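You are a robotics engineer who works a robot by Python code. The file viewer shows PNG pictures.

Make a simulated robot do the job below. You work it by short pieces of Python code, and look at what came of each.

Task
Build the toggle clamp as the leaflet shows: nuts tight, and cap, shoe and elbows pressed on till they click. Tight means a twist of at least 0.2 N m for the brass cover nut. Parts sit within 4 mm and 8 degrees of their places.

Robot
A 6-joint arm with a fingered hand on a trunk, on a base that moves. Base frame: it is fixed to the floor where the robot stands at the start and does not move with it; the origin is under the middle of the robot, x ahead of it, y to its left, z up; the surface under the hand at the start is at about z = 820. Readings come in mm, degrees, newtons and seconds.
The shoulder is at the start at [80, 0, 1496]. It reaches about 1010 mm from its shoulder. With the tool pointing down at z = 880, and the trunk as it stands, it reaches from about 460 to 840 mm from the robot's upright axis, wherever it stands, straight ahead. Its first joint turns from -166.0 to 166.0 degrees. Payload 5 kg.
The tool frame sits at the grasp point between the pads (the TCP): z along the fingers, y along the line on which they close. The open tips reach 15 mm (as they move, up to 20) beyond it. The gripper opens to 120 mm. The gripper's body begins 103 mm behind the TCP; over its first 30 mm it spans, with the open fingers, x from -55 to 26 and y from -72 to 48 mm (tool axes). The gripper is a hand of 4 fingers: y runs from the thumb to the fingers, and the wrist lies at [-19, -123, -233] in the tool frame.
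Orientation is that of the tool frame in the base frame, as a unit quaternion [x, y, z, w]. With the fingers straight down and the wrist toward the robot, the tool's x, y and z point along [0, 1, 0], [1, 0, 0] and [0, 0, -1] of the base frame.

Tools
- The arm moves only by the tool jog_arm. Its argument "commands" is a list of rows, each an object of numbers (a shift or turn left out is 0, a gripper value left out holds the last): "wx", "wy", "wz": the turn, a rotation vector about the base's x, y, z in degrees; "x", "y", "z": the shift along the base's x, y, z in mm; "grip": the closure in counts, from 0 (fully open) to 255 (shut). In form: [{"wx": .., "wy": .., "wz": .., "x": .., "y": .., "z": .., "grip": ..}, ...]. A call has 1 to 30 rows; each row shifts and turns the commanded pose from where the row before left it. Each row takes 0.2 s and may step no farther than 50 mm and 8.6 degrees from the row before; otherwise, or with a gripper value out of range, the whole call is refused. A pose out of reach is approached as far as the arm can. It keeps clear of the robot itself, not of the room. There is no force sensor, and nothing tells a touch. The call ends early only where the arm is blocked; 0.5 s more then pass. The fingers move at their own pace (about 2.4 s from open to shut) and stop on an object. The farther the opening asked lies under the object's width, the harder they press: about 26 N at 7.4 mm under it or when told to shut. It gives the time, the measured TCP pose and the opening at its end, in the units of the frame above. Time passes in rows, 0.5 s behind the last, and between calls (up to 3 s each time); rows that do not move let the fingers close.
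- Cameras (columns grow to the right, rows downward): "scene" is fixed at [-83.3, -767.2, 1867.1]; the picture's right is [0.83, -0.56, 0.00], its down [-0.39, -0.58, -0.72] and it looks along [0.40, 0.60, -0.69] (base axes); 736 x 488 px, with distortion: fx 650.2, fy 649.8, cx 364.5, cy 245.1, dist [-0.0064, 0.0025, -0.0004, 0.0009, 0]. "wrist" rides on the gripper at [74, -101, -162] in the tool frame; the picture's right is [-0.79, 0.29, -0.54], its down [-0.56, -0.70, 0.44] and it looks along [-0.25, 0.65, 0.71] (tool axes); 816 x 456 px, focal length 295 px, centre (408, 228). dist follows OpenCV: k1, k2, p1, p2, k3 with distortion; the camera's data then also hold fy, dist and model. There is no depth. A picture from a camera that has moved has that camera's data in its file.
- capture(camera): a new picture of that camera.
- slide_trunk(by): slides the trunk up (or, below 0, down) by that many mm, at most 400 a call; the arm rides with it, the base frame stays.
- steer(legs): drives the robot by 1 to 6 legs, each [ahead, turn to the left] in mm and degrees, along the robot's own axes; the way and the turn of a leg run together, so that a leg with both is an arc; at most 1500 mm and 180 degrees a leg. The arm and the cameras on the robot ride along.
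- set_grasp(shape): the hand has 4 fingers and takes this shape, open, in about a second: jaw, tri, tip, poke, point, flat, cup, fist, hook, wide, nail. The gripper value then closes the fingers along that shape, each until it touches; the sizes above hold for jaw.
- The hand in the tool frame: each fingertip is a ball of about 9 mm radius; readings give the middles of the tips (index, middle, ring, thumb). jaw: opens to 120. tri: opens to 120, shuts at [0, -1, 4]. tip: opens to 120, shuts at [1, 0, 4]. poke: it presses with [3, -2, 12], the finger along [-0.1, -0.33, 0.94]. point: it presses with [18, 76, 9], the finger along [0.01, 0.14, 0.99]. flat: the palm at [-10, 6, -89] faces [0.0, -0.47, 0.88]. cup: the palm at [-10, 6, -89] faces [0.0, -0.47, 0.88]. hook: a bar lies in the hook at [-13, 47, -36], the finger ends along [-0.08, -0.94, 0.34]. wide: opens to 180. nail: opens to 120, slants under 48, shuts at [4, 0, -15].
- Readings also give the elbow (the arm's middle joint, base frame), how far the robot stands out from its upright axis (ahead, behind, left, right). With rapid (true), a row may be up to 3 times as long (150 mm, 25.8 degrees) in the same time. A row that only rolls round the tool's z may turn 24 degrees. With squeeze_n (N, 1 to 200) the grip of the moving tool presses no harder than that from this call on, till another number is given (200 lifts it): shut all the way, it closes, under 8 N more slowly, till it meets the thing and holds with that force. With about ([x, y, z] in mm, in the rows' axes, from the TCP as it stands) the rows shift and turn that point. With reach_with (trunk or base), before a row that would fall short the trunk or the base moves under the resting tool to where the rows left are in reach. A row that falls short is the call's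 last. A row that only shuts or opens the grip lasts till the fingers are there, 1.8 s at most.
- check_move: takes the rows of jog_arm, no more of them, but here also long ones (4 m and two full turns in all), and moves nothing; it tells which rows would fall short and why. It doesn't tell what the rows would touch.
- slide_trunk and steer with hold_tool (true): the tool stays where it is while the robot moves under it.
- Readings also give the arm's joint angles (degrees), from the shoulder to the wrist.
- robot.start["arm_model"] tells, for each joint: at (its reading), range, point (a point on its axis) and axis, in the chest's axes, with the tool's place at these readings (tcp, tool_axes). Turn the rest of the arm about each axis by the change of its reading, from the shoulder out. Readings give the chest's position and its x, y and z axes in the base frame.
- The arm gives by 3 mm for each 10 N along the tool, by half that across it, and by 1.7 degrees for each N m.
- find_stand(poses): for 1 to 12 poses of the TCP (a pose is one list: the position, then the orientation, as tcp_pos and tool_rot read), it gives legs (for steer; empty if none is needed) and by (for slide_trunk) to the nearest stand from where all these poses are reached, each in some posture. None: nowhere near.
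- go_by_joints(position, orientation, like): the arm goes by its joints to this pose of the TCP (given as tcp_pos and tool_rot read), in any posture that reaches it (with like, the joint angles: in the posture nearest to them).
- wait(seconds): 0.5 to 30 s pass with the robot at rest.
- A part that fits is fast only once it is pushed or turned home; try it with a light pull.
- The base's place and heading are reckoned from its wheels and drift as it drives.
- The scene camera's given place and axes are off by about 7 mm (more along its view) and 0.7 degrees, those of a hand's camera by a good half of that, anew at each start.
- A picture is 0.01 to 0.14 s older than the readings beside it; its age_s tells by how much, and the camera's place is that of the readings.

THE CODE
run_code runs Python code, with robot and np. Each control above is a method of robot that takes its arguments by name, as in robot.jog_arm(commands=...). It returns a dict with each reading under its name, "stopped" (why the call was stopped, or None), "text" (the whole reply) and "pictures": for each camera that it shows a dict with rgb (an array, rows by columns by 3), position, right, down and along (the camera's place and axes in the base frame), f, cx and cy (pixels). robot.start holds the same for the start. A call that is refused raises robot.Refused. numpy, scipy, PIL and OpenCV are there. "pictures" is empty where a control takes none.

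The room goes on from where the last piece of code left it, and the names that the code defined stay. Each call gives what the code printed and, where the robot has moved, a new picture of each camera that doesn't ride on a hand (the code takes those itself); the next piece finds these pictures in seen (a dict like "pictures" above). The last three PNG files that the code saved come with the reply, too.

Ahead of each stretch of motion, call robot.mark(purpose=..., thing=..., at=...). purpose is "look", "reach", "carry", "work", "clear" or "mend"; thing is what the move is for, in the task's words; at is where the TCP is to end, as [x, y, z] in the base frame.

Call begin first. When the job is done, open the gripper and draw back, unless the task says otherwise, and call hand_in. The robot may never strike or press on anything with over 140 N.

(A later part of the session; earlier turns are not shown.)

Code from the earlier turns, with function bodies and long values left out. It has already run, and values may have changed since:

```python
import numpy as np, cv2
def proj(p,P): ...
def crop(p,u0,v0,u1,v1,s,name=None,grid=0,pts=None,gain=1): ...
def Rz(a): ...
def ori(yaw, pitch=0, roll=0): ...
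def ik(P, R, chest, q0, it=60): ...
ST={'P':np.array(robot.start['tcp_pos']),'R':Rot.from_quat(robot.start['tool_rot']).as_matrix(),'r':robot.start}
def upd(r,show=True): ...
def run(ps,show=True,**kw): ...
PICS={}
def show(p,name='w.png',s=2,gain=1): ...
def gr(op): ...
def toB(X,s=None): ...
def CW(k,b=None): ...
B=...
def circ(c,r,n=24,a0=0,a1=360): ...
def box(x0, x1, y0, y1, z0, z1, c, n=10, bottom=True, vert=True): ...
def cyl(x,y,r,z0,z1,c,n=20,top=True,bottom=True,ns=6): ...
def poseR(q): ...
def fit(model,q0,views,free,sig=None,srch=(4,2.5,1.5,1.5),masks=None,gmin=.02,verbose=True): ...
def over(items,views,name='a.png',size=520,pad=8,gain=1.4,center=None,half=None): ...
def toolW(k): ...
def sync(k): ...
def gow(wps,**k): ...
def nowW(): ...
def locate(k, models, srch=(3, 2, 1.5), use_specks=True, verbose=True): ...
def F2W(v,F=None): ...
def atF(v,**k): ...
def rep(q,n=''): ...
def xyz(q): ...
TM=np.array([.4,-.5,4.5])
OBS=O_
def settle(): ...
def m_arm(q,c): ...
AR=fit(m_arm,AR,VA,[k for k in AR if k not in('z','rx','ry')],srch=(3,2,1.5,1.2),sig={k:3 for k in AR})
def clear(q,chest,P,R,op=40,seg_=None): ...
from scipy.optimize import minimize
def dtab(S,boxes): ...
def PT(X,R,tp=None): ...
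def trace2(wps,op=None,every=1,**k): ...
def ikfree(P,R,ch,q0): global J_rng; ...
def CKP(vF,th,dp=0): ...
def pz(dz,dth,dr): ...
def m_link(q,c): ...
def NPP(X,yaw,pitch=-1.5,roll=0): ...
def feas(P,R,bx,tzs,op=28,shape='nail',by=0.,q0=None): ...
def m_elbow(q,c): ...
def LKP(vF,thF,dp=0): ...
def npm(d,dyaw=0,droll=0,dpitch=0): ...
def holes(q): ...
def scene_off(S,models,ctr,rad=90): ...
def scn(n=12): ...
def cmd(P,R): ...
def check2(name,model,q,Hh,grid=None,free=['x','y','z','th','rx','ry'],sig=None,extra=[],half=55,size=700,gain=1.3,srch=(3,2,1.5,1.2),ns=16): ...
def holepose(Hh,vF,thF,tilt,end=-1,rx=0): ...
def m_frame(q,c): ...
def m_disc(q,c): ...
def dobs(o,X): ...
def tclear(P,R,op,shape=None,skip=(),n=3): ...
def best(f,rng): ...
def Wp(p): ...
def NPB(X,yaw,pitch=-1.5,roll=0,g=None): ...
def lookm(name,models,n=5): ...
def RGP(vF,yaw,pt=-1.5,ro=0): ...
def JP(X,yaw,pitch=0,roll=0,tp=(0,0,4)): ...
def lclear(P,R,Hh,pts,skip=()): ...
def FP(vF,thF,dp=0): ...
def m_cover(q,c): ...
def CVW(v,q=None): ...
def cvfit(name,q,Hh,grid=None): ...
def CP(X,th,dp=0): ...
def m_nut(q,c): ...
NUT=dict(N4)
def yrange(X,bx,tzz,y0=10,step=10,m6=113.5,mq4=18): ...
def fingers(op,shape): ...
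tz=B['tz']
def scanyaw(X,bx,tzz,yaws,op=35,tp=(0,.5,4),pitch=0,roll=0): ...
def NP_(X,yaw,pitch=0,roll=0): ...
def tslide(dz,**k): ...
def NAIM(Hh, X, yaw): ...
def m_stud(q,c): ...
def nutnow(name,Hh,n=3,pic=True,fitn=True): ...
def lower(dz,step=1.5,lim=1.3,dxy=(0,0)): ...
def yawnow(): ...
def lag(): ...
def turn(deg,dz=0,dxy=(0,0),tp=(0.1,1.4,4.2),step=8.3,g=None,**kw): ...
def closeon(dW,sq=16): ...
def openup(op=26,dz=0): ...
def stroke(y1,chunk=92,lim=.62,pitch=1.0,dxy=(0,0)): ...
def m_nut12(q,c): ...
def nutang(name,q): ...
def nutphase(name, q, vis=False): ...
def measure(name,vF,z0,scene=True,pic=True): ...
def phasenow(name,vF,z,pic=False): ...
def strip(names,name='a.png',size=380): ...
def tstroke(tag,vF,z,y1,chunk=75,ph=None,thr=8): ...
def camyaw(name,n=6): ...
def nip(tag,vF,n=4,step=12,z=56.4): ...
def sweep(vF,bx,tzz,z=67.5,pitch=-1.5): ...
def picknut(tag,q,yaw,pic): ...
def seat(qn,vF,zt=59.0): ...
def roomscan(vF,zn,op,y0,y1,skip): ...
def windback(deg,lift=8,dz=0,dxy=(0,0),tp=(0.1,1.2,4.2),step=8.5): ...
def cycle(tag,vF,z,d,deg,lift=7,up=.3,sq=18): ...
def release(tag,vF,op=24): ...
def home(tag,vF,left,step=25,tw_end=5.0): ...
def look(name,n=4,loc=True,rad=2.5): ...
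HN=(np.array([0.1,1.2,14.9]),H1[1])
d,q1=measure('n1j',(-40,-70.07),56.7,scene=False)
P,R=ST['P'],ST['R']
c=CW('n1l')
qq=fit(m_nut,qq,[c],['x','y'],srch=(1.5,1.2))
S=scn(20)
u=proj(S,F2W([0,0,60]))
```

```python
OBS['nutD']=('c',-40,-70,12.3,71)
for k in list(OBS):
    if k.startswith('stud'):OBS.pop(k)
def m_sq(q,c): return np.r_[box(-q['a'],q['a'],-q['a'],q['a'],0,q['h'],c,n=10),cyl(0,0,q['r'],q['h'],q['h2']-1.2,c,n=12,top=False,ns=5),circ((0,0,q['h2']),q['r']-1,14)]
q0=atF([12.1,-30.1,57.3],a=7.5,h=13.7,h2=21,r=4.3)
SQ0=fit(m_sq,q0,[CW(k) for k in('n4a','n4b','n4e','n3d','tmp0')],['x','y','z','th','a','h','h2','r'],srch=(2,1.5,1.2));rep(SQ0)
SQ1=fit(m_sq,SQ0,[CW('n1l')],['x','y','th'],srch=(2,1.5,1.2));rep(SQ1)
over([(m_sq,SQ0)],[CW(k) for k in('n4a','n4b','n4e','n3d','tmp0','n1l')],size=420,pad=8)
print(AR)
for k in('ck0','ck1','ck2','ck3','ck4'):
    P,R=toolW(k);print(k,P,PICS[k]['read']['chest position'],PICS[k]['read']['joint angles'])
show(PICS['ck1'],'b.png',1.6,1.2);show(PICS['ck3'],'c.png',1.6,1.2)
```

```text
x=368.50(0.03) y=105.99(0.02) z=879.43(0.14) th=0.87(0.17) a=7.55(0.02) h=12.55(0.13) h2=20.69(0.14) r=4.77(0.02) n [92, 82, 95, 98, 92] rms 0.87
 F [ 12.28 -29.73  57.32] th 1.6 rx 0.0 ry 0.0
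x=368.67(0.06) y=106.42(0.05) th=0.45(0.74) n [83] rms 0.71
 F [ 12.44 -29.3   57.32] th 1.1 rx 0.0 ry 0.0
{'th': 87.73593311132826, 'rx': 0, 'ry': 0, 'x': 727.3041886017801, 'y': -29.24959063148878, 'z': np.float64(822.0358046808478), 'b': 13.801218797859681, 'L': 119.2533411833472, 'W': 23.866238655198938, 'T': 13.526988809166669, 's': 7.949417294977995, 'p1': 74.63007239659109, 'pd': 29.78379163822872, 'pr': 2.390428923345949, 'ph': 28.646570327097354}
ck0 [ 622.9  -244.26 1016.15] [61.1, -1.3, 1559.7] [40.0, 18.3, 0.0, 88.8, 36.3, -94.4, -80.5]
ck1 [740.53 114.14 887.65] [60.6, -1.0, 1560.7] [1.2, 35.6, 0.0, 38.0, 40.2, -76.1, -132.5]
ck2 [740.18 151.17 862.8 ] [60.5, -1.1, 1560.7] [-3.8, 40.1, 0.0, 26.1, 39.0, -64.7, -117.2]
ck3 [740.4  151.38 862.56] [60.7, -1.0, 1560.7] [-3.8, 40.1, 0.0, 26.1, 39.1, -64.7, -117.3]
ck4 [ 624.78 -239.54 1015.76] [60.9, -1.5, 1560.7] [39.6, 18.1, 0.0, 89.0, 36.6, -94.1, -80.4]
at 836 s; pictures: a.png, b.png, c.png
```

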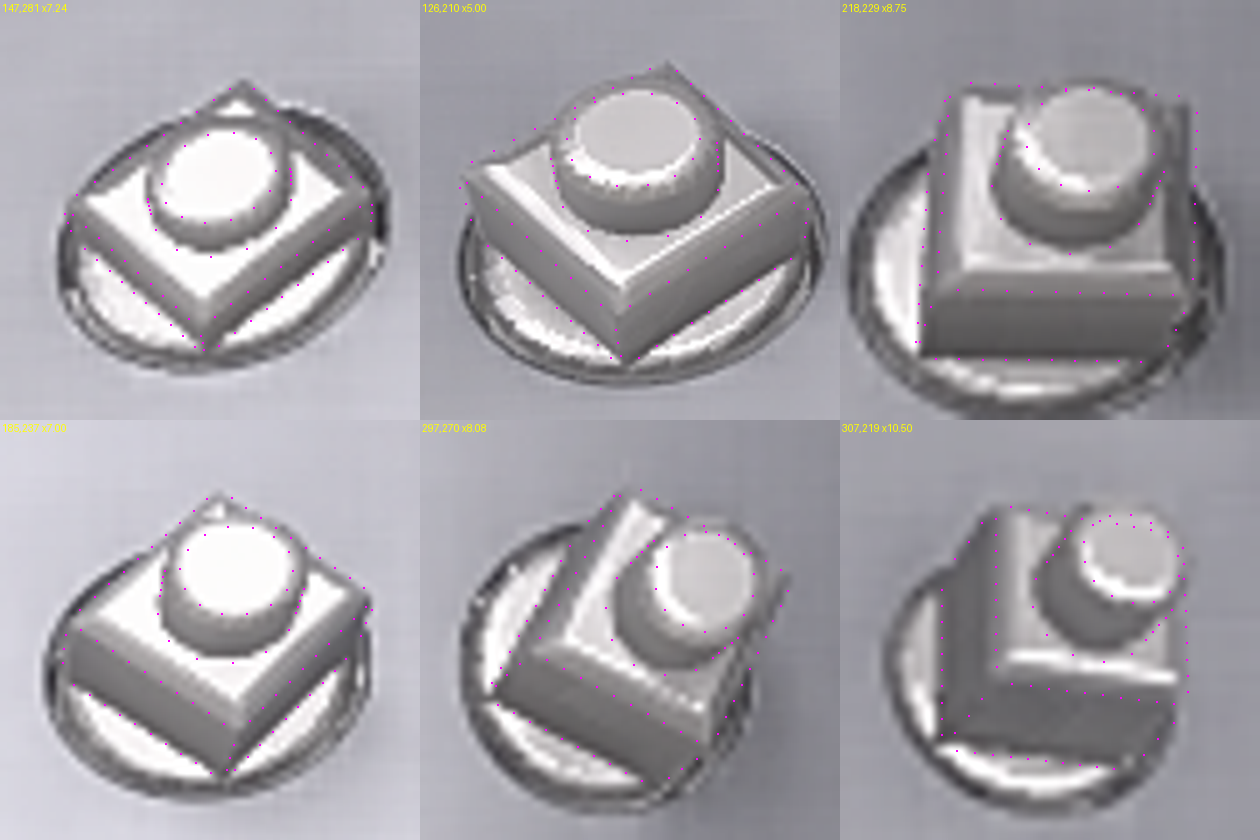

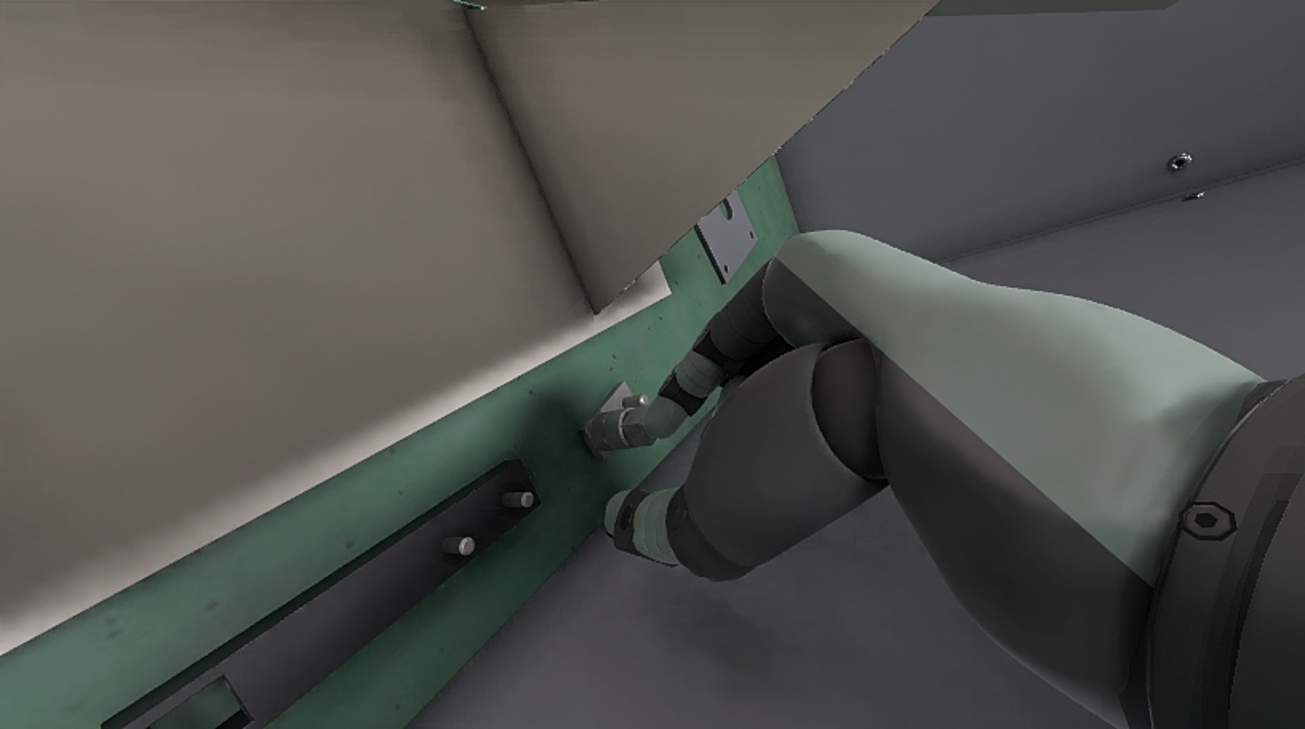

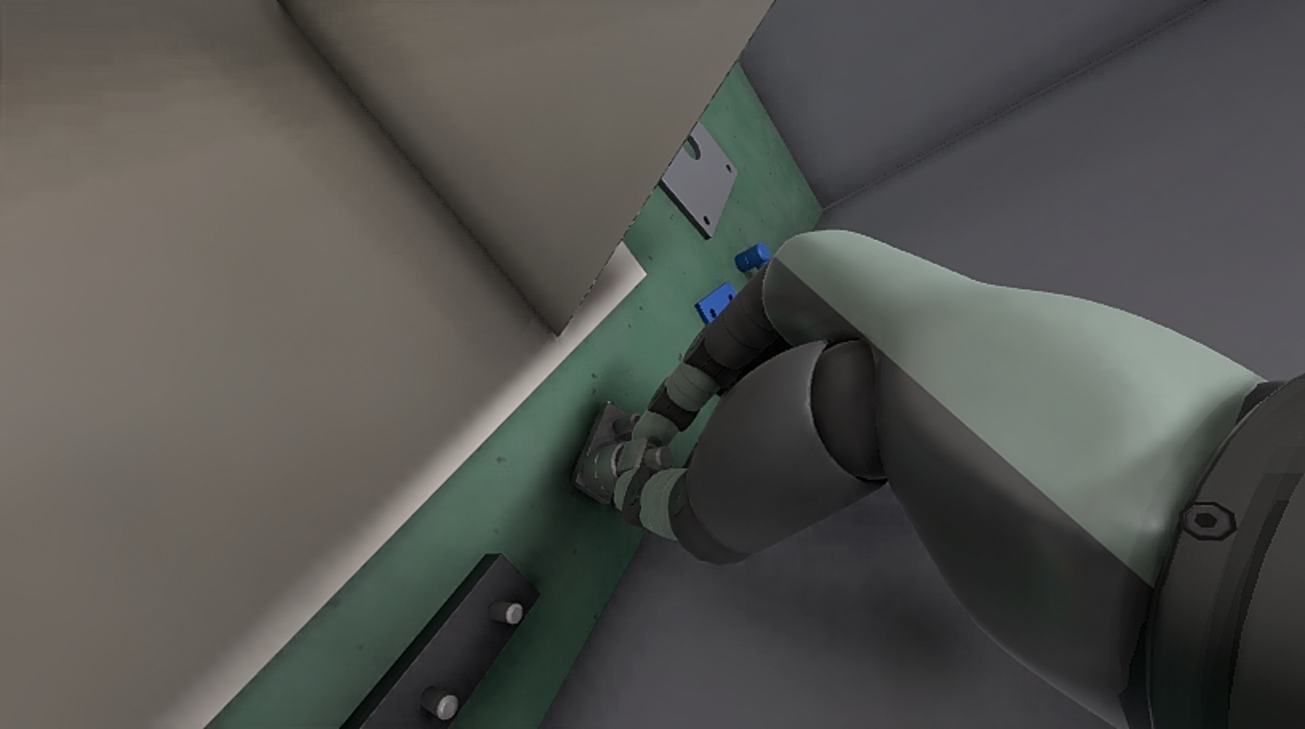

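```python
ST['shape']='tip'
ARp=lambda v,q=None:xyz(q or AR)+poseR(q or AR)@np.array(v,float)
PC=ARp([AR['p1']+AR['pd']/2,0,23.3]);print(PC,TM)
arm_pts=np.array([[x_,y_,6.75,7.5] for x_ in np.linspace(-7,112,12) for y_ in(-5,5)])
def loadin(P,R):
    X=np.array([ARp(p[:3]) for p in arm_pts]);return np.c_[(X-P)@R,arm_pts[:,3]]
QS=np.array([8,30,0,50,38,-80,-110.])
def ev(X,yaw,pitch,roll,bx,load=None,op=45,q0=None,tzz=1560.5):
    R=ori(yaw,pitch,roll);P=np.array(X,float)-R@TM;ch=np.array([bx,0,tzz,0.]);sg=np.array([1.2,-2,0,-.07])
    Pb,Rb=toB(P,sg),Rz(-sg[3])@R
    q,e=ik(Pb,Rb,ch,QS if q0 is None else q0);ST['load']=load;o=clear(q,ch,Pb,Rb,op,seg_=sg);ST['load']=None
    zl=999 if load is None else (P[2]+load[:,:3]@R[2]-load[:,3]).min()-tz
    return dict(leaf=o['leaf'],wall=o['wall'],e=e,q=q,zl=zl)
for bx in(30,45,60,75):
    for pitch in(0,5,10):
        s=''
        for roll in(0,-5,-10,-15):
            o=ev(PC,87.7,pitch,roll,bx);s+=' | r%d L%.0f(%s) W%.0f(%s) q4 %.0f e%.0f'%(roll,o['leaf'][0],o['leaf'][1][:3],o['wall'][0],o['wall'][1][:3],o['q'][3],o['e'])
        print(bx,pitch,s)
```

```text
[730.84  60.2  845.34] [ 0.4 -0.5  4.5]
30 0  | r0 L17(for) W-4(han) q4 10 e48 | r-5 L4(cam) W4(han) q4 10 e33 | r-10 L-5(for) W11(fin) q4 10 e20 | r-15 L-15(for) W15(fin) q4 18 e0
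30 5  | r0 L14(cam) W-5(han) q4 10 e43 | r-5 L5(cam) W4(han) q4 10 e28 | r-10 L-4(cam) W11(fin) q4 14 e56 | r-15 L-11(cam) W15(fin) q4 29 e0
30 10  | r0 L11(cam) W-5(han) q4 10 e39 | r-5 L1(cam) W4(han) q4 10 e24 | r-10 L-7(cam) W11(fin) q4 9 e1 | r-15 L-14(cam) W15(fin) q4 33 e0
45 0  | r0 L17(cam) W-4(han) q4 10 e38 | r-5 L4(cam) W4(han) q4 10 e23 | r-10 L-5(for) W11(fin) q4 9 e1 | r-15 L-20(for) W15(fin) q4 33 e0
45 5  | r0 L14(cam) W-5(han) q4 10 e32 | r-5 L5(cam) W4(han) q4 2 e13 | r-10 L-4(for) W11(fin) q4 26 e0 | r-15 L-12(for) W15(fin) q4 38 e0
45 10  | r0 L11(cam) W-5(han) q4 10 e28 | r-5 L1(cam) W4(han) q4 15 e25 | r-10 L-7(cam) W11(fin) q4 31 e0 | r-15 L-14(cam) W15(fin) q4 42 e0
60 0  | r0 L17(cam) W-4(han) q4 10 e27 | r-5 L4(cam) W4(han) q4 14 e34 | r-10 L-12(for) W11(fin) q4 31 e0 | r-15 L-22(for) W15(fin) q4 41 e0
60 5  | r0 L14(cam) W-5(han) q4 10 e22 | r-5 L5(cam) W4(han) q4 19 e0 | r-10 L-9(for) W11(fin) q4 36 e0 | r-15 L-14(for) W15(fin) q4 45 e0
60 10  | r0 L11(cam) W-5(han) q4 3 e14 | r-5 L1(cam) W4(han) q4 27 e0 | r-10 L-7(cam) W11(fin) q4 40 e0 | r-15 L-14(cam) W15(fin) q4 48 e0
75 0  | r0 L17(cam) W-4(han) q4 2 e13 | r-5 L-4(for) W4(han) q4 27 e0 | r-10 L-12(for) W11(fin) q4 39 e0 | r-15 L-24(for) W15(fin) q4 47 e0
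75 5  | r0 L14(cam) W-5(han) q4 20 e3 | r-5 L0(for) W4(han) q4 33 e0 | r-10 L-12(for) W11(fin) q4 44 e0 | r-15 L-16(for) W15(fin) q4 51 e0
75 10  | r0 L11(cam) W-7(wri) q4 19 e0 | r-5 L1(cam) W4(han) q4 37 e0 | r-10 L-7(cam) W11(fin) q4 47 e0 | r-15 L-14(cam) W15(fin) q4 53 e0
at 836 s; pictures: none, as the robot has not moved
```

```python
import time
def sc(o,m=1):
    return min(o['leaf'][0],o['wall'][0])-3*max(0,o['e']-.1)-.5*max(0,20-o['q'][3])
res=[]
for bx in(55,62,70):
    for yaw in(85,88,91):
        f=lambda x:-sc(ev(PC,yaw,x[0],x[1],bx))
        s=minimize(f,[5,-5.],method='Nelder-Mead',options=dict(xatol=.2,fatol=.1,initial_simplex=[[5,-5],[8,-5],[5,-7]]));o=ev(PC,yaw,*s.x,bx)
        print(bx,yaw,s.x.round(1),'%.1f'%-s.fun,o['leaf'],o['wall'],o['q'].round())
```

```text
55 85 [ 2.7 -5.9] 0.8 (0.7516862046686299, 'cam') (4.254065597586987, 'hand') [   5.   42.    0.   20.   39.  -62. -111.]
55 88 [ 3.9 -6.9] 2.6 (2.642492195956706, 'cam') (7.526872799420062, 'hand') [   4.   42.    0.   20.   38.  -63. -113.]
55 91 [ 4.6 -7.9] 4.7 (4.753992767275239, 'cam') (11.240746304503432, 'fing') [   4.   42.    0.   20.   37.  -64. -116.]
62 85 [ 3.8 -4.7] 2.0 (2.113354573590563, 'fore') (2.0263507688965774, 'hand') [   4.   40.    0.   25.   37.  -65. -107.]
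62 88 [ 3.3 -5.5] 5.1 (5.075968941200827, 'fore') (5.090633157965954, 'hand') [   4.   42.    0.   20.   38.  -64. -112.]
62 91 [ 4.3 -6.3] 7.7 (7.736638063923273, 'cam') (8.42475690068568, 'hand') [   4.   42.    0.   20.   37.  -65. -115.]
70 85 [ 5.6 -4.4] 1.3 (1.3095382589067075, 'fore') (1.2897539169831589, 'hand') [   4.   36.    0.   32.   34.  -68. -103.]
70 88 [ 6.4 -4.9] 4.0 (4.089704817300756, 'fore') (4.036831704420592, 'hand') [   3.   37.    0.   31.   33.  -68. -106.]
70 91 [ 6.8 -5.4] 6.9 (6.9798663970659085, 'fore') (6.9091313111697445, 'hand') [   3.   38.    0.   29.   33.  -68. -109.]
at 836 s; pictures: none, as the robot has not moved
```

```python
BX=62.;PK=(90,4.2,-6.1)
Rp=ori(*PK);Pp=PC-Rp@TM;LD=loadin(Pp,Rp)
Ys=[PC[1],PC[1]-8,25,-20,-70,-120,-170,-220]
# per station: x,z,yaw,pitch,roll
X0=np.array([[PC[0],PC[2],*PK],[731,868,93,4,-9],[728,895,97,2,-15],[724,915,99,0,-19],[720,935,98,0,-20],[715,955,92,0,-17],[705,975,78,1,-12],[685,995,58,2,-7]],float)
def pose(i,X,t=0):
    a=np.r_[X[i][0],Ys[i],X[i][1:]];b=a if t==0 else np.r_[X[i+1][0],Ys[i+1],X[i+1][1:]];return a+(b-a)*t
QC={}
def cst(i,X,t,show=False):
    p=pose(i,X,t);o=ev(p[:3],p[3],p[4],p[5],BX,load=LD,op=32,q0=QC.get((i,t)))
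    if o['e']<.2:QC[(i,t)]=o['q']
    if show:print(p.round(0),'L%.0f(%s) W%.0f(%s) zl %.0f e%.0f'%(o['leaf'][0],o['leaf'][1],o['wall'][0],o['wall'][1],o['zl'],o['e']),o['q'].round()[[1,3,5,6]])
    h=lambda d,m:max(0,m-d)**2
    return h(o['leaf'][0],15)+h(o['wall'][0],15)+h(o['zl'],min(14,(i+t)*14))+4*o['e']**2+h(o['q'][3],20)*.3+h(o['q'][5]+115,4)+.02*((p[4]-PK[1])**2+(p[5]-PK[2])**2)
def loc(i,x,X):
    X=X.copy();X[i]=x;c=cst(i,X,0)+cst(i-1,X,.5)+(cst(i,X,.5) if i<len(X)-1 else 0)
    w=np.array([.01,.006,.02,.03,.03]);c+=(w*(X[i]-X[i-1])**2).sum()+((w*(X[i+1]-X[i])**2).sum() if i<len(X)-1 else (w*(np.array([640,1005,45,2,-6])-X[i])**2).sum()*.5)
    return c
X=X0.copy();t0=time.time()
for it in range(3):
    for i in range(1,len(X)):
        s=minimize(lambda x:loc(i,x,X),X[i],method='Nelder-Mead',options=dict(maxfev=90,initial_simplex=X[i]+np.r_[np.zeros((1,5)),np.diag([5,8,4,3,-3])*(1 if it==0 else .6)]));X[i]=s.x
    print(it,time.time()-t0)
    if time.time()-t0>70:break
for i in range(len(X)):
    cst(i,X,0,True)
    if i<len(X)-1:cst(i,X,.5,True)
```

```text
0 14.054176807403564
1 29.49172353744507
2 45.2089421749115
[731.  60. 845.  90.   4.  -6.] L7(fore) W7(hand) zl -1 e0 [  42.   21.  -65. -113.]
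[721.  56. 852. 107.   4. -11.] L10(cam) W11(wrist) zl 4 e0 [  42.   21.  -72. -130.]
[710.  52. 859. 124.   3. -16.] L12(load) W5(wrist) zl 10 e2 [  48.    9.  -74. -151.]
[709.  39. 888. 113.  -1. -17.] L5(cam) W22(load) zl 32 e0 [  34.   40.  -86. -135.]
[708.  25. 918. 102.  -6. -18.] L-5(cam) W40(load) zl 54 e0 [  28.   55.  -89. -124.]
[708.   2. 937.  98.   1. -13.] L14(hand) W41(fing) zl 84 e0 [  28.   62.  -92. -114.]
[708. -20. 956.  94.   7.  -7.] L21(hand) W34(hand) zl 108 e0 [  29.   65.  -95. -106.]
[707. -45. 959.  91.   6.  -7.] L20(hand) W32(hand) zl 112 e0 [  29.   65.  -96. -105.]
[706. -70. 963.  88.   5.  -6.] L20(hand) W30(hand) zl 116 e0 [  30.   64.  -96. -105.]
[704. -95. 966.  85.   5.  -6.] L19(hand) W29(hand) zl 120 e0 [  30.   63.  -96. -103.]
[ 702. -120.  970.   81.    4.   -5.] L17(fing) W27(hand) zl 123 e0 [  31.   63.  -97. -102.]
[ 696. -145.  974.   77.    4.   -5.] L15(fing) W30(hand) zl 127 e0 [  31.   64.  -97. -101.]
[ 691. -170.  977.   73.    3.   -5.] L16(hand) W33(hand) zl 130 e0 [ 31.  64. -97. -99.]
[ 683. -195.  982.   69.    3.   -5.] L18(hand) W40(hand) zl 135 e0 [ 30.  67. -96. -97.]
[ 674. -220.  987.   64.    3.   -6.] L25(hand) W47(hand) zl 139 e0 [ 29.  69. -96. -95.]
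at 836 s; pictures: none, as the robot has not moved
```

```python
def f6(p,q0=None,load=LD):
    o=ev(p[:3],p[3],p[4],p[5],BX,load=load,op=32,q0=q0)
    return min(o['leaf'][0],o['wall'][0],o['zl']+3)-3*max(0,o['e']-.1)-.5*max(0,20-o['q'][3])-2*max(0,-113-o['q'][5]),o
t0=time.time()
for z in(860,880,895,910,925,940):
    out=[]
    for x0 in([725,50,100,4,-12],[712,45,118,4,-18],[722,0,105,0,-22]):
        g=lambda x:-f6(np.r_[x[0],x[1],z,x[2:]])[0]+.03*abs(x[1]-50)+.04*abs(x[3]-4)+.04*abs(x[4]+6)+.02*abs(x[2]-90)
        s=minimize(g,x0,method='Nelder-Mead',options=dict(maxfev=200,initial_simplex=np.array(x0)+np.r_[np.zeros((1,5)),np.diag([5,-15,5,4,-4])]))
        v,o=f6(np.r_[s.x[0],s.x[1],z,s.x[2:]]);out.append('%s %.0f L:%s W:%s'%(s.x.round(0),v,o['leaf'][1],o['wall'][1]))
    print(z,' | '.join(out))
print(time.time()-t0)
```

```text
860 [727.  46. 104.   4. -11.] 13 L:fore W:wrist | [714.  49. 115.   8. -12.] 15 L:fore W:load | [724.   3. 109.   6. -13.] 14 L:cam W:wrist
880 [725.  53. 109.  -2. -16.] 14 L:fore W:wrist | [707.  33. 119.   1. -16.] 16 L:cam W:wrist | [717. -69. 104.  -1. -15.] 27 L:hand W:load
895 [727.  47. 107.  -9. -18.] 14 L:fore W:load | [688.  -5. 126.  -1. -19.] 21 L:cam W:wrist | [714. -27. 114.  -5. -19.] 17 L:fore W:wrist
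910 [687.  33. 103.  31.   4.] 25 L:cam W:wrist | [687.  16. 132.  -8. -28.] 18 L:fore W:wrist | [ 709. -126.   97.   -5.  -13.] 37 L:fing W:fing
925 [712.  50.  93.  22.  -5.] 28 L:hand W:hand | [724. -28. 101. -16. -19.] 27 L:hand W:fing | [714.  -1.  98.  32.  -4.] 28 L:hand W:hand
940 [716.  38.  99.  14.  -8.] 27 L:hand W:hand | [719.  33.  99.  16.  -9.] 28 L:hand W:hand | [717. -28.  99.  14.  -8.] 28 L:hand W:hand
58.15491080284119
at 836 s; pictures: none, as the robot has not moved
```

```python
Ys=[PC[1],PC[1]-6,30,0,-35,-70,-120,-170,-220]
X=np.array([[PC[0],PC[2],*PK],[729,858,99,4,-9.5],[722,864,108,5,-13],[720,868,109,4,-14],[718,875,107,1,-15],[717,882,104,-1,-15],[709,910,97,-3,-13],[700,945,82,0,-9],[678,975,64,2,-6]],float)
QC={};t0=time.time()
def loc(i,x,X):
    X=X.copy();X[i]=x;c=cst(i,X,0)+cst(i-1,X,.5)+(cst(i,X,.5) if i<len(X)-1 else 0)
    w=np.array([.01,.006,.02,.03,.03]);c+=(w*(X[i]-X[i-1])**2).sum()+((w*(X[i+1]-X[i])**2).sum() if i<len(X)-1 else (w*(np.array([640,980,45,2,-6])-X[i])**2).sum()*.5)
    return c
for it in range(3):
    for i in range(1,len(X)):
        s=minimize(lambda x:loc(i,x,X),X[i],method='Nelder-Mead',options=dict(maxfev=80,initial_simplex=X[i]+np.r_[np.zeros((1,5)),np.diag([3,4,3,2,-2])]));X[i]=s.x
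    if time.time()-t0>60:break
for i in range(len(X)):
    cst(i,X,0,True)
    if i<len(X)-1:cst(i,X,.5,True)
XA_,YA_=X.copy(),list(Ys)
```

```text
[731.  60. 845.  90.   4.  -6.] L7(fore) W7(hand) zl -1 e0 [  42.   21.  -65. -113.]
[726.  57. 854. 101.   6.  -9.] L9(cam) W13(wrist) zl 7 e0 [  39.   28.  -71. -120.]
[722.  54. 862. 111.   8. -12.] L14(cam) W13(load) zl 14 e0 [  37.   33.  -77. -129.]
[718.  42. 864. 113.   6. -13.] L14(cam) W15(load) zl 17 e0 [  37.   34.  -79. -132.]
[715.  30. 867. 114.   4. -14.] L14(fore) W16(wrist) zl 20 e0 [  38.   33.  -81. -135.]
[719.  15. 871. 111.   1. -15.] L14(fore) W14(wrist) zl 18 e0 [  40.   27.  -80. -138.]
[724.   0. 874. 108.  -3. -16.] L17(cam) W15(wrist) zl 15 e0 [  47.   12.  -75. -145.]
[721. -18. 878. 108.  -2. -15.] L15(cam) W15(wrist) zl 21 e0 [  44.   20.  -79. -141.]
[719. -35. 882. 107.  -1. -14.] L19(cam) W15(wrist) zl 27 e0 [  43.   24.  -81. -139.]
[715. -52. 892. 103.   1. -11.] L17(cam) W18(wrist) zl 40 e0 [  39.   33.  -85. -131.]
[712. -70. 903.  99.   2.  -8.] L15(cam) W20(wrist) zl 53 e0 [  38.   39.  -88. -124.]
[706. -95. 912.  94.   3.  -7.] L24(hand) W34(wrist) zl 64 e0 [  35.   45.  -90. -120.]
[ 700. -120.  922.   89.    4.   -7.] L20(hand) W36(hand) zl 75 e0 [  34.   50.  -91. -115.]
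[ 693. -145.  930.   83.    4.   -7.] L18(hand) W39(hand) zl 83 e0 [  32.   54.  -92. -111.]
[ 686. -170.  938.   78.    4.   -6.] L19(hand) W42(hand) zl 91 e0 [  31.   57.  -92. -108.]
[ 679. -195.  945.   72.    4.   -6.] L24(hand) W47(hand) zl 98 e0 [  30.   60.  -92. -104.]
[ 671. -220.  952.   67.    4.   -6.] L32(hand) W52(hand) zl 105 e0 [  29.   62.  -92. -101.]
at 836 s; pictures: none, as the robot has not moved
```

```python
OUT=[([PC[0]-.5,PC[1],PC[2]+5],(92,4.5,-6.6)),([722.5,55,861],(109,7.5,-11.7)),([716,30,867],(113.5,4,-14)),([718,0,873],(111,2,-14.5)),([717,-35,883],(106.5,1,-13)),([711,-70,903],(99,2,-8.5)),([700,-120,922],(89,4,-7)),([686,-170,938],(78,4,-6)),([668,-222,953],(65,4,-6))]
def WP(L,g=None): return [(np.array(X_,float)-ori(*o)@TM,ori(*o))+(() if g is None else (g,)) for X_,o in L]
for i in range(len(OUT)-1):
    for t in(0,.5):
        p=np.r_[OUT[i][0],OUT[i][1]]*(1-t)+t*np.r_[OUT[i+1][0],OUT[i+1][1]];v,o=f6(p);o2=ev(p[:3],*p[3:],BX,op=47)
        print(p.round(),'%.0f'%v,'L%.0f W%.0f'%(o['leaf'][0],o['wall'][0]),'open: L%.0f W%.0f'%(o2['leaf'][0],o2['wall'][0]),o['q'][3].round())
ENT=([655,-245,962],(58,4,-6))
for dx in(-255,-150,-100,-50,0):
    p=np.r_[ENT[0],ENT[1]]+[dx,0,0,0,0,0];o=ev(p[:3],*p[3:],BX+dx,op=47);print(dx,o['leaf'],o['wall'],o['q'].round())
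```

```text
[730.  60. 850.  92.   4.  -7.] 6 L6 W10 open: L6 W10 25.0
[726.  58. 856. 100.   6.  -9.] 8 L8 W14 open: L8 W14 31.0
[722.  55. 861. 109.   8. -12.] 11 L11 W17 open: L11 W17 35.0
[719.  42. 864. 111.   6. -13.] 13 L13 W16 open: L13 W17 34.0
[716.  30. 867. 114.   4. -14.] 14 L14 W15 open: L14 W16 33.0
[717.  15. 870. 112.   3. -14.] 13 L13 W16 open: L13 W16 32.0
[718.   0. 873. 111.   2. -14.] 12 L12 W16 open: L12 W16 30.0
[718. -18. 878. 109.   2. -14.] 7 L7 W17 open: L7 W17 31.0
[717. -35. 883. 106.   1. -13.] 11 L11 W19 open: L11 W19 31.0
[714. -52. 893. 103.   2. -11.] 13 L13 W21 open: L13 W21 36.0
[711. -70. 903.  99.   2.  -8.] 14 L14 W23 open: L14 W23 40.0
[706. -95. 912.  94.   3.  -8.] 23 L23 W36 open: L23 W36 46.0
[ 700 -120  922   89    4   -7] 19 L19 W37 open: L19 W37 51.0
[ 693. -145.  930.   84.    4.   -6.] 17 L17 W40 open: L17 W40 54.0
[ 686 -170  938   78    4   -6] 19 L19 W42 open: L19 W42 57.0
[ 677. -196.  946.   72.    4.   -6.] 24 L24 W48 open: L24 W48 61.0
-255 (137.30133280301013, 'fing') (319.35434241429414, 'hand') [ 36.  27.   0.  69.  33. -92. -94.]
-150 (59.213054243137634, 'fing') (214.35434241429402, 'hand') [ 36.  27.   0.  69.  33. -92. -94.]
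-100 (31.677491559178982, 'fing') (164.35434241429402, 'hand') [ 36.  27.   0.  69.  33. -92. -94.]
-50 (35.51746096873643, 'fing') (114.35434241429402, 'hand') [ 36.  27.   0.  69.  33. -92. -94.]
0 (43.69057357518034, 'hand') (64.35434241429402, 'hand') [ 36.  27.   0.  69.  33. -92. -94.]
at 836 s; pictures: none, as the robot has not moved
```

```python
OUT[3]=([721,0,874],(109,-1,-15));OUT[4]=([719,-35,882],(107,-1,-14))
for i in range(2,5):
    for t in(0,.33,.66):
        p=np.r_[OUT[i][0],OUT[i][1]]*(1-t)+t*np.r_[OUT[i+1][0],OUT[i+1][1]];v,o=f6(p);print(p.round(),'%.0f'%v,o['q'][3].round(),end='; ')
robot.mark(purpose='reach',thing='black arm',at=(PC-Rp@TM).round(0).tolist())
r=robot.set_grasp(shape='tip');upd(r);ST['shape']='tip'
sync('n1l');pw,rw=nowW()
bx_now=ST['r']['robot x, y, heading'][0];DX=BX-bx_now;print('DX',DX)
e0=WP([(np.array(ENT[0])-[DX,0,0],ENT[1])],gr(47))[0]
wp=[(np.array([335,-20,955.]),ori(0,1,-2),gr(47)),e0]
trace2(wp,op=80,every=3,v=180,w=40)
gow(wp,op=80,v=180,w=40)
r=robot.steer(legs=[[round(DX,1),0]]);ST['P']=ST['P']+[DX,0,0];upd(r);settle()
ST['seg']=10;B['seg'][10]=B['seg'][9].copy()
c=look('ar0',5,rad=10);c=look('ar0',5,rad=3);sync('ar0');print(ST['r']['robot x, y, heading']);show(PICS['ar0'],'b.png',1.6,1.2)
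```

```text
[716.  30. 867. 114.   4. -14.] 14 33.0; [718.  20. 869. 112.   2. -14.] 14 30.0; [719.  10. 872. 111.   1. -15.] 15 27.0; [721   0 874 109  -1 -15] 14 23.0; [720. -12. 877. 108.  -1. -15.] 12 23.0; [720. -23. 879. 108.  -1. -14.] 14 24.0; [719. -35. 882. 107.  -1. -14.] 16 24.0; [716. -47. 889. 104.  -0. -12.] 18 31.0; [714. -58. 896. 102.   1. -10.] 16 36.0; t 836.7 tcp [312.1  67.5 932. ] err [-0.93 -1.04  4.17] [-0.16  0.16 -0.22] open 114.2 q [-19.9, -8.4, 0.0, 106.8, -28.9, -72.8, 50.3] chest [-193.0, 0.5, 1558.8]  
sync [-0.57  0.08  5.5 ] [-0.33  0.23 -0.17]
DX 254.5
0 [315.  59. 935.] [-18.  -8.   0. 107. -27. -72.  46.] e0 leaf 159(fing) wall 396(fing) 
3 [332.  -8. 952.] [  2.  -8.   0. 110.  -3. -66.   2.] e0 leaf 147(fing) wall 374(fing) 
6 [356. -93. 959.] [ 20.   1.   0. 103.  20. -74. -41.] e0 leaf 132(fing) wall 355(fing) 
9 [ 382. -182.  963.] [ 32.  15.   0.  86.  31. -86. -73.] e0 leaf 119(fing) wall 336(hand) 
12 [ 401. -244.  966.] [ 36.  27.   0.  69.  33. -92. -94.] e0 leaf 124(fing) wall 319(hand) 
sim rows 13 ikerr 0.0 {'leaf': (118, 'fing', 10), 'wall': (319, 'hand', 12), 'table': (187, 'hand', 0), 'q2': (16, 'col', 1)} q [ 36.17  26.81   0.    68.88  33.36 -92.27 -94.  ]
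t 839.8 tcp [ 398.9 -242.   965.9] err [-1.13  0.24 -0.62] [ 0.01  0.08 -0.03] open 48.4 q [36.4, 26.9, 0.0, 68.5, 33.5, -92.2, -94.4] chest [-193.1, 0.5, 1558.8]  
t 842.1 tcp [ 654.1 -240.8  965.1] err [-0.43  1.44 -1.42] [0.26 0.13 0.08] open 48.4 q [36.4, 26.9, 0.0, 68.5, 33.6, -92.3, -94.3] chest [62.8, 0.3, 1559.3]  
t 842.6 tcp [ 654.2 -241.1  966.2] err [-0.33  1.14 -0.32] [0.23 0.02 0.09] open 48.4 q [36.4, 26.9, 0.0, 68.5, 33.6, -92.3, -94.3] chest [61.2, 0.2, 1560.0]  
obs {'ar0': 80} rms 0.60
  ar0 [ 0.18 -0.1  -0.21 -0.02  0.   -0.01]
 seg 10 [ 1.23 -1.84  0.23 -0.06]
obs {'ar0': 78} rms 0.60
  ar0 [ 0.18 -0.1  -0.22 -0.02 -0.01 -0.01]
 seg 10 [ 1.26 -1.85  0.23 -0.06]
sync [-0.38  0.34 -0.48] [0.18 0.06 0.09]
[61.1, 0.6, 0.2]
at 843 s; pictures: scene, b.png
```

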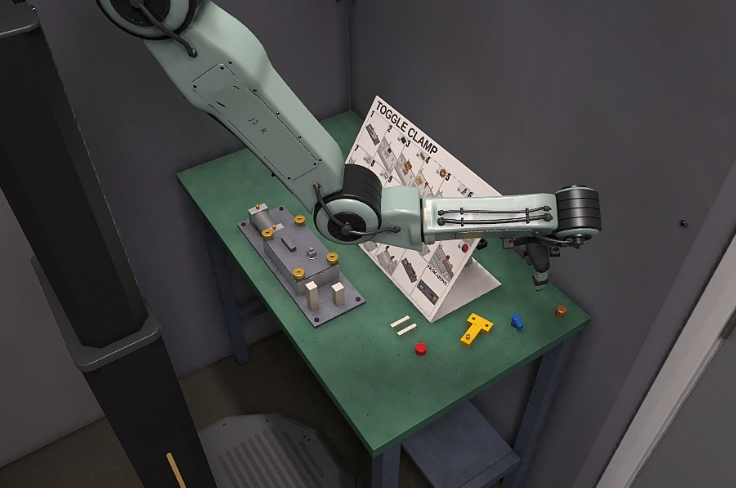

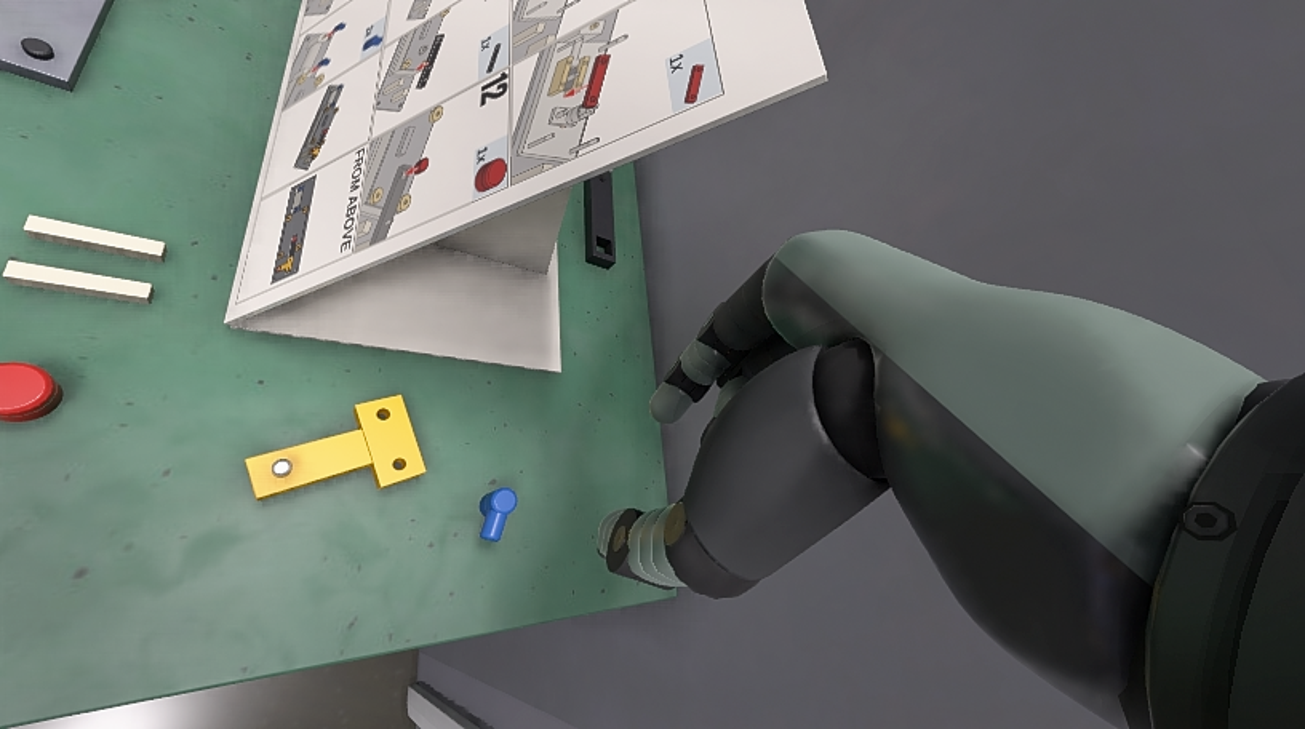

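```python
wp=WP(OUT[:0:-1],gr(47))
trace2(wp,op=48,every=2,v=90,w=25)
gow(wp,op=48,v=90,w=25,minc=9);settle()
c=look('ar1',6,rad=3);show(PICS['ar1'],'b.png',1.6,1.4)
q=fit(m_arm,AR,[c],['x','y','th'],srch=(3,2,1.5));over([(m_arm,q)],[c],size=800,gain=1.8)
print(toolW('ar1')[0],nowW()[0])
```

```text
0 [ 658. -239.  964.] [ 36.  27.   0.  68.  33. -92. -95.] e0 leaf 40(hand) wall 62(hand) 
2 [ 672. -210.  954.] [  32.   29.    0.   63.   33.  -92. -101.] e0 leaf 29(hand) wall 51(hand) 
4 [ 683. -178.  945.] [  29.   31.    0.   58.   33.  -92. -106.] e0 leaf 21(hand) wall 44(hand) 
6 [ 693. -145.  935.] [  25.   32.    0.   54.   33.  -92. -111.] e0 leaf 17(hand) wall 40(hand) 
8 [ 701. -112.  924.] [  22.   34.    0.   49.   33.  -91. -117.] e0 leaf 21(hand) wall 37(hand) 
10 [708. -80. 911.] [  19.   36.    0.   42.   34.  -89. -122.] e0 leaf 17(cam) wall 28(wrist) 
12 [715. -49. 895.] [  17.   40.    0.   32.   37.  -85. -132.] e0 leaf 18(cam) wall 19(wrist) 
14 [719. -16. 882.] [  14.   43.    0.   23.   39.  -80. -139.] e0 leaf 12(cam) wall 15(wrist) 
16 [717.  18. 874.] [  10.   39.    0.   29.   37.  -80. -137.] e0 leaf 15(fore) wall 15(wrist) 
18 [720.  50. 867.] [   5.   37.    0.   34.   33.  -78. -129.] e0 leaf 12(cam) wall 17(wrist) 
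19 [722.  56. 865.] [   4.   37.    0.   35.   32.  -77. -127.] e0 leaf 11(cam) wall 16(wrist) 
sim rows 20 ikerr 0.0 {'leaf': (11, 'cam', 19), 'wall': (15, 'wrist', 15), 'table': (109, 'hand', 19), 'q2': (52, 'col', 0)} q [   3.91   36.65    0.     34.7    32.22  -76.54 -126.54]
t 847.2 tcp [719.9  58.9 864.1] err [-0.54  0.89 -1.05] [-0.03 -0.23 -0.1 ] open 48.4 q [4.0, 36.3, 0.0, 35.2, 32.1, -76.6, -126.4] chest [60.8, 1.4, 1559.3]  
t 847.7 tcp [719.7  58.8 864.1] err [-0.74  0.79 -1.05] [-0.03 -0.23 -0.1 ] open 48.4 q [4.0, 36.3, 0.0, 35.2, 32.2, -76.6, -126.4] chest [60.8, 1.4, 1559.3]  
obs {'ar1': 9} rms 0.60
  ar1 [-0.37  0.78 -1.13 -0.15 -0.02  0.02]
 seg 10 [ 1.28 -1.85  0.26 -0.06]
x=727.18(0.05) y=-29.33(0.03) th=87.69(0.05) n [175] rms 1.05
[721.91  56.29 864.59] [721.67  55.83 865.41]
at 848 s; pictures: scene, b.png, a.png
```

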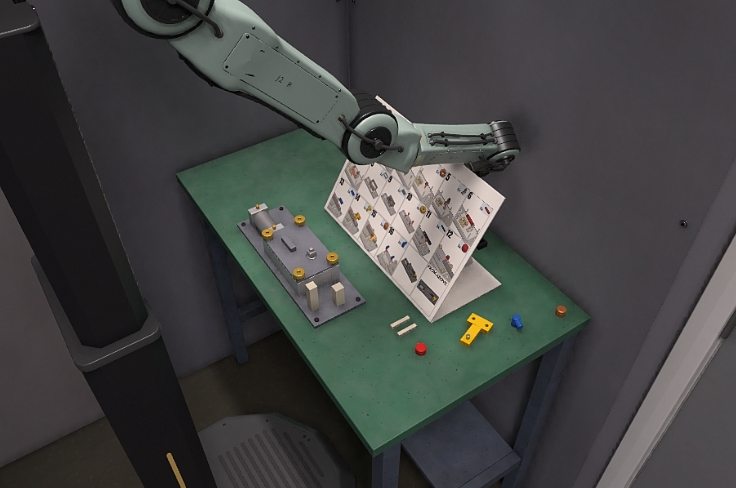

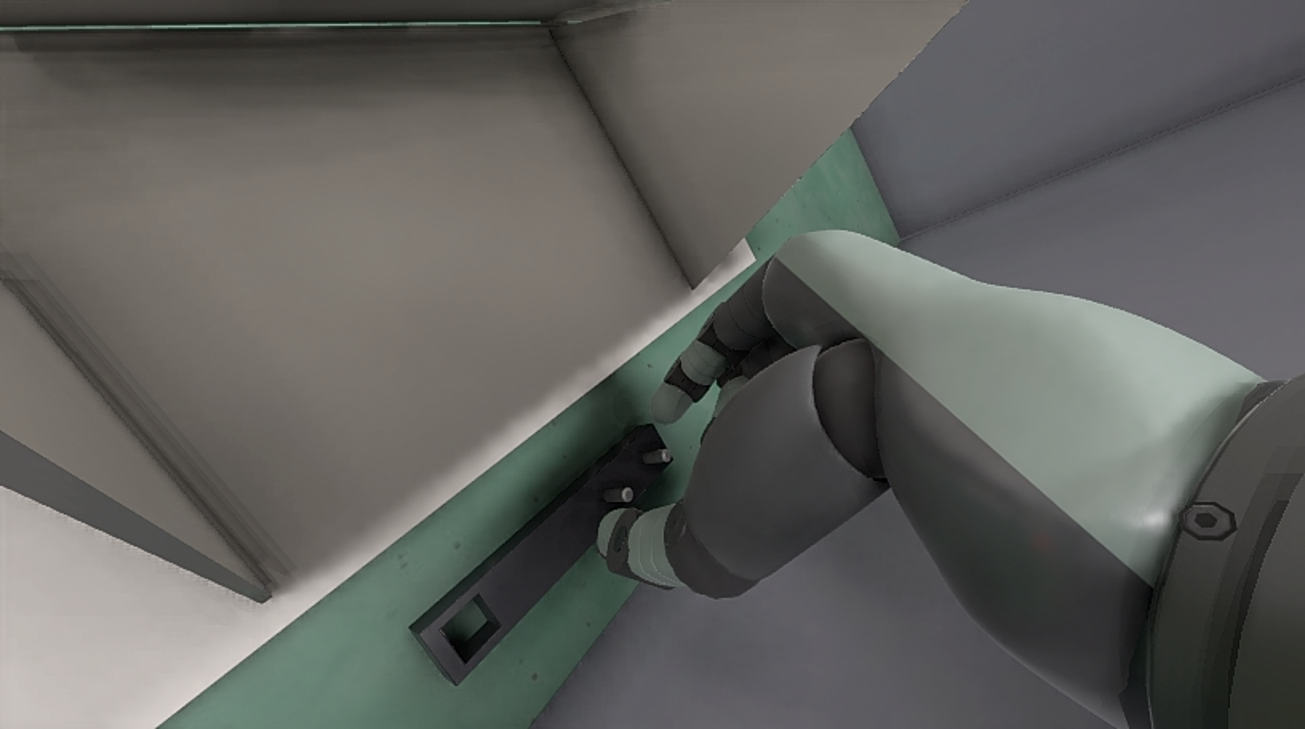

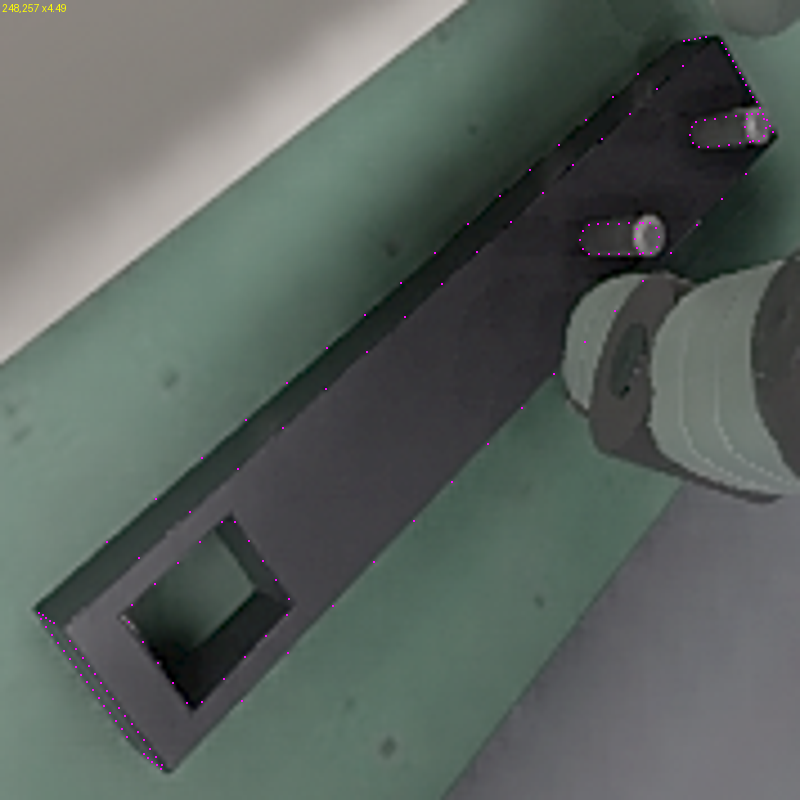

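```python
AR=fit(m_arm,q,[c,CW('ck1'),CW('ck3')],['x','y','th','b','L','W','T','s','p1','pd','pr','ph'],srch=(2,1.5,1.2),sig=dict(b=1,L=1,W=.5,T=.5,s=.3,p1=1,pd=.5,pr=.3,ph=1))
AR=fit(m_arm,AR,[c],['x','y','th'],srch=(1.5,1.2))
PC=ARp([AR['p1']+AR['pd']/2,0,23.6]);print(PC,ST['r']['fingertips'])
sync('ar1')
wp=WP([(PC+[-2,-1,9],(96,5,-8)),(PC+[0,0,2.5],PK)],gr(47))
trace2(wp,op=48,every=1,v=30,w=18)
gow(wp,op=48,v=30,w=18,minc=5);settle()
c=look('ar2',6,rad=3);c=locate('ar2',[(m_arm,AR)]);show(PICS['ar2'],'b.png',1.6,1.4)
P,R=toolW('ar2');print([ (R.T@(ARp([s,0,23.6])-P)).round(1) for s in(AR['p1'],AR['p1']+AR['pd'])],ST['r']['fingertips'])
over([(m_arm,AR)],[c],size=800,gain=1.8,center=PC,half=55)
```

```text
x=727.00(0.05) y=-29.41(0.04) th=87.60(0.03) b=13.95(0.05) L=119.46(0.08) W=23.57(0.06) T=13.83(0.10) s=8.24(0.04) p1=75.02(0.06) pd=30.06(0.06) pr=2.85(0.02) ph=28.87(0.12) n [176, 124, 83] rms 0.73
x=727.05(0.05) y=-29.41(0.02) th=87.66(0.04) n [176] rms 0.59
[730.73  60.56 845.64] [[1.0, 32.3, 5.1], [-12.7, -4.8, -56.9], [-33.6, -8.5, -65.1], [0.3, -33.3, 3.1]]
sync [ 0.24  0.46 -0.82] [-0.13 -0.08 -0.16]
0 [722.  57. 864.] [   4.   37.    0.   34.   32.  -76. -126.] e0 leaf 10(cam) wall 17(wrist) 
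1 [724.  57. 863.] [   4.   37.    0.   33.   33.  -75. -124.] e0 leaf 9(cam) wall 16(wrist) 
2 [725.  58. 862.] [   4.   38.    0.   32.   34.  -74. -121.] e0 leaf 8(cam) wall 15(wrist) 
3 [727.  59. 861.] [   4.   38.    0.   30.   34.  -72. -119.] e0 leaf 7(cam) wall 15(wrist) 
4 [728.  60. 859.] [   4.   39.    0.   29.   35.  -71. -116.] e0 leaf 6(cam) wall 14(wrist) 
5 [729.  61. 856.] [   4.   40.    0.   27.   36.  -69. -114.] e0 leaf 5(cam) wall 13(hand) 
6 [730.  61. 854.] [   4.   40.    0.   24.   36.  -67. -113.] e0 leaf 5(cam) wall 9(hand) 
7 [731.  61. 853.] [   4.   41.    0.   24.   37.  -66. -112.] e0 leaf 5(cam) wall 7(hand) 
sim rows 8 ikerr 0.0 {'leaf': (5, 'cam', 5), 'wall': (7, 'hand', 7), 'table': (100, 'hand', 7), 'q2': (62, 'col', 0)} q [   4.44   40.8     0.     23.52   36.65  -66.32 -112.31]
t 849.9 tcp [729.1  64.8 853.6] err [-0.32  1.21  1.26] [ 0.17 -0.09  0.19] open 48.4 q [4.6, 40.5, 0.0, 24.1, 36.8, -66.9, -112.6] chest [60.8, 1.6, 1559.3]  
t 850.4 tcp [729.2  64.7 853.5] err [-0.22  1.11  1.16] [ 0.17 -0.09  0.19] open 48.4 q [4.5, 40.5, 0.0, 24.1, 36.8, -66.9, -112.6] chest [60.9, 1.5, 1559.3]  
obs {'ar2': 22} rms 0.60
  ar2 [-0.08 -0.15 -0.7  -0.01  0.03  0.06]
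 seg 10 [ 1.27 -1.86  0.28 -0.06]
locate ar2 [-0.03 -0.34 -0.73 -0.04  0.02  0.04] n 125 22 rms 0.43
[array([  1.7, -15. ,   8.5]), array([ 0. , 15. ,  6.5])] [[1.0, 32.3, 5.1], [-12.7, -4.8, -56.9], [-33.6, -8.5, -65.1], [0.3, -33.3, 3.1]]
at 850 s; pictures: scene, b.png, a.png
```

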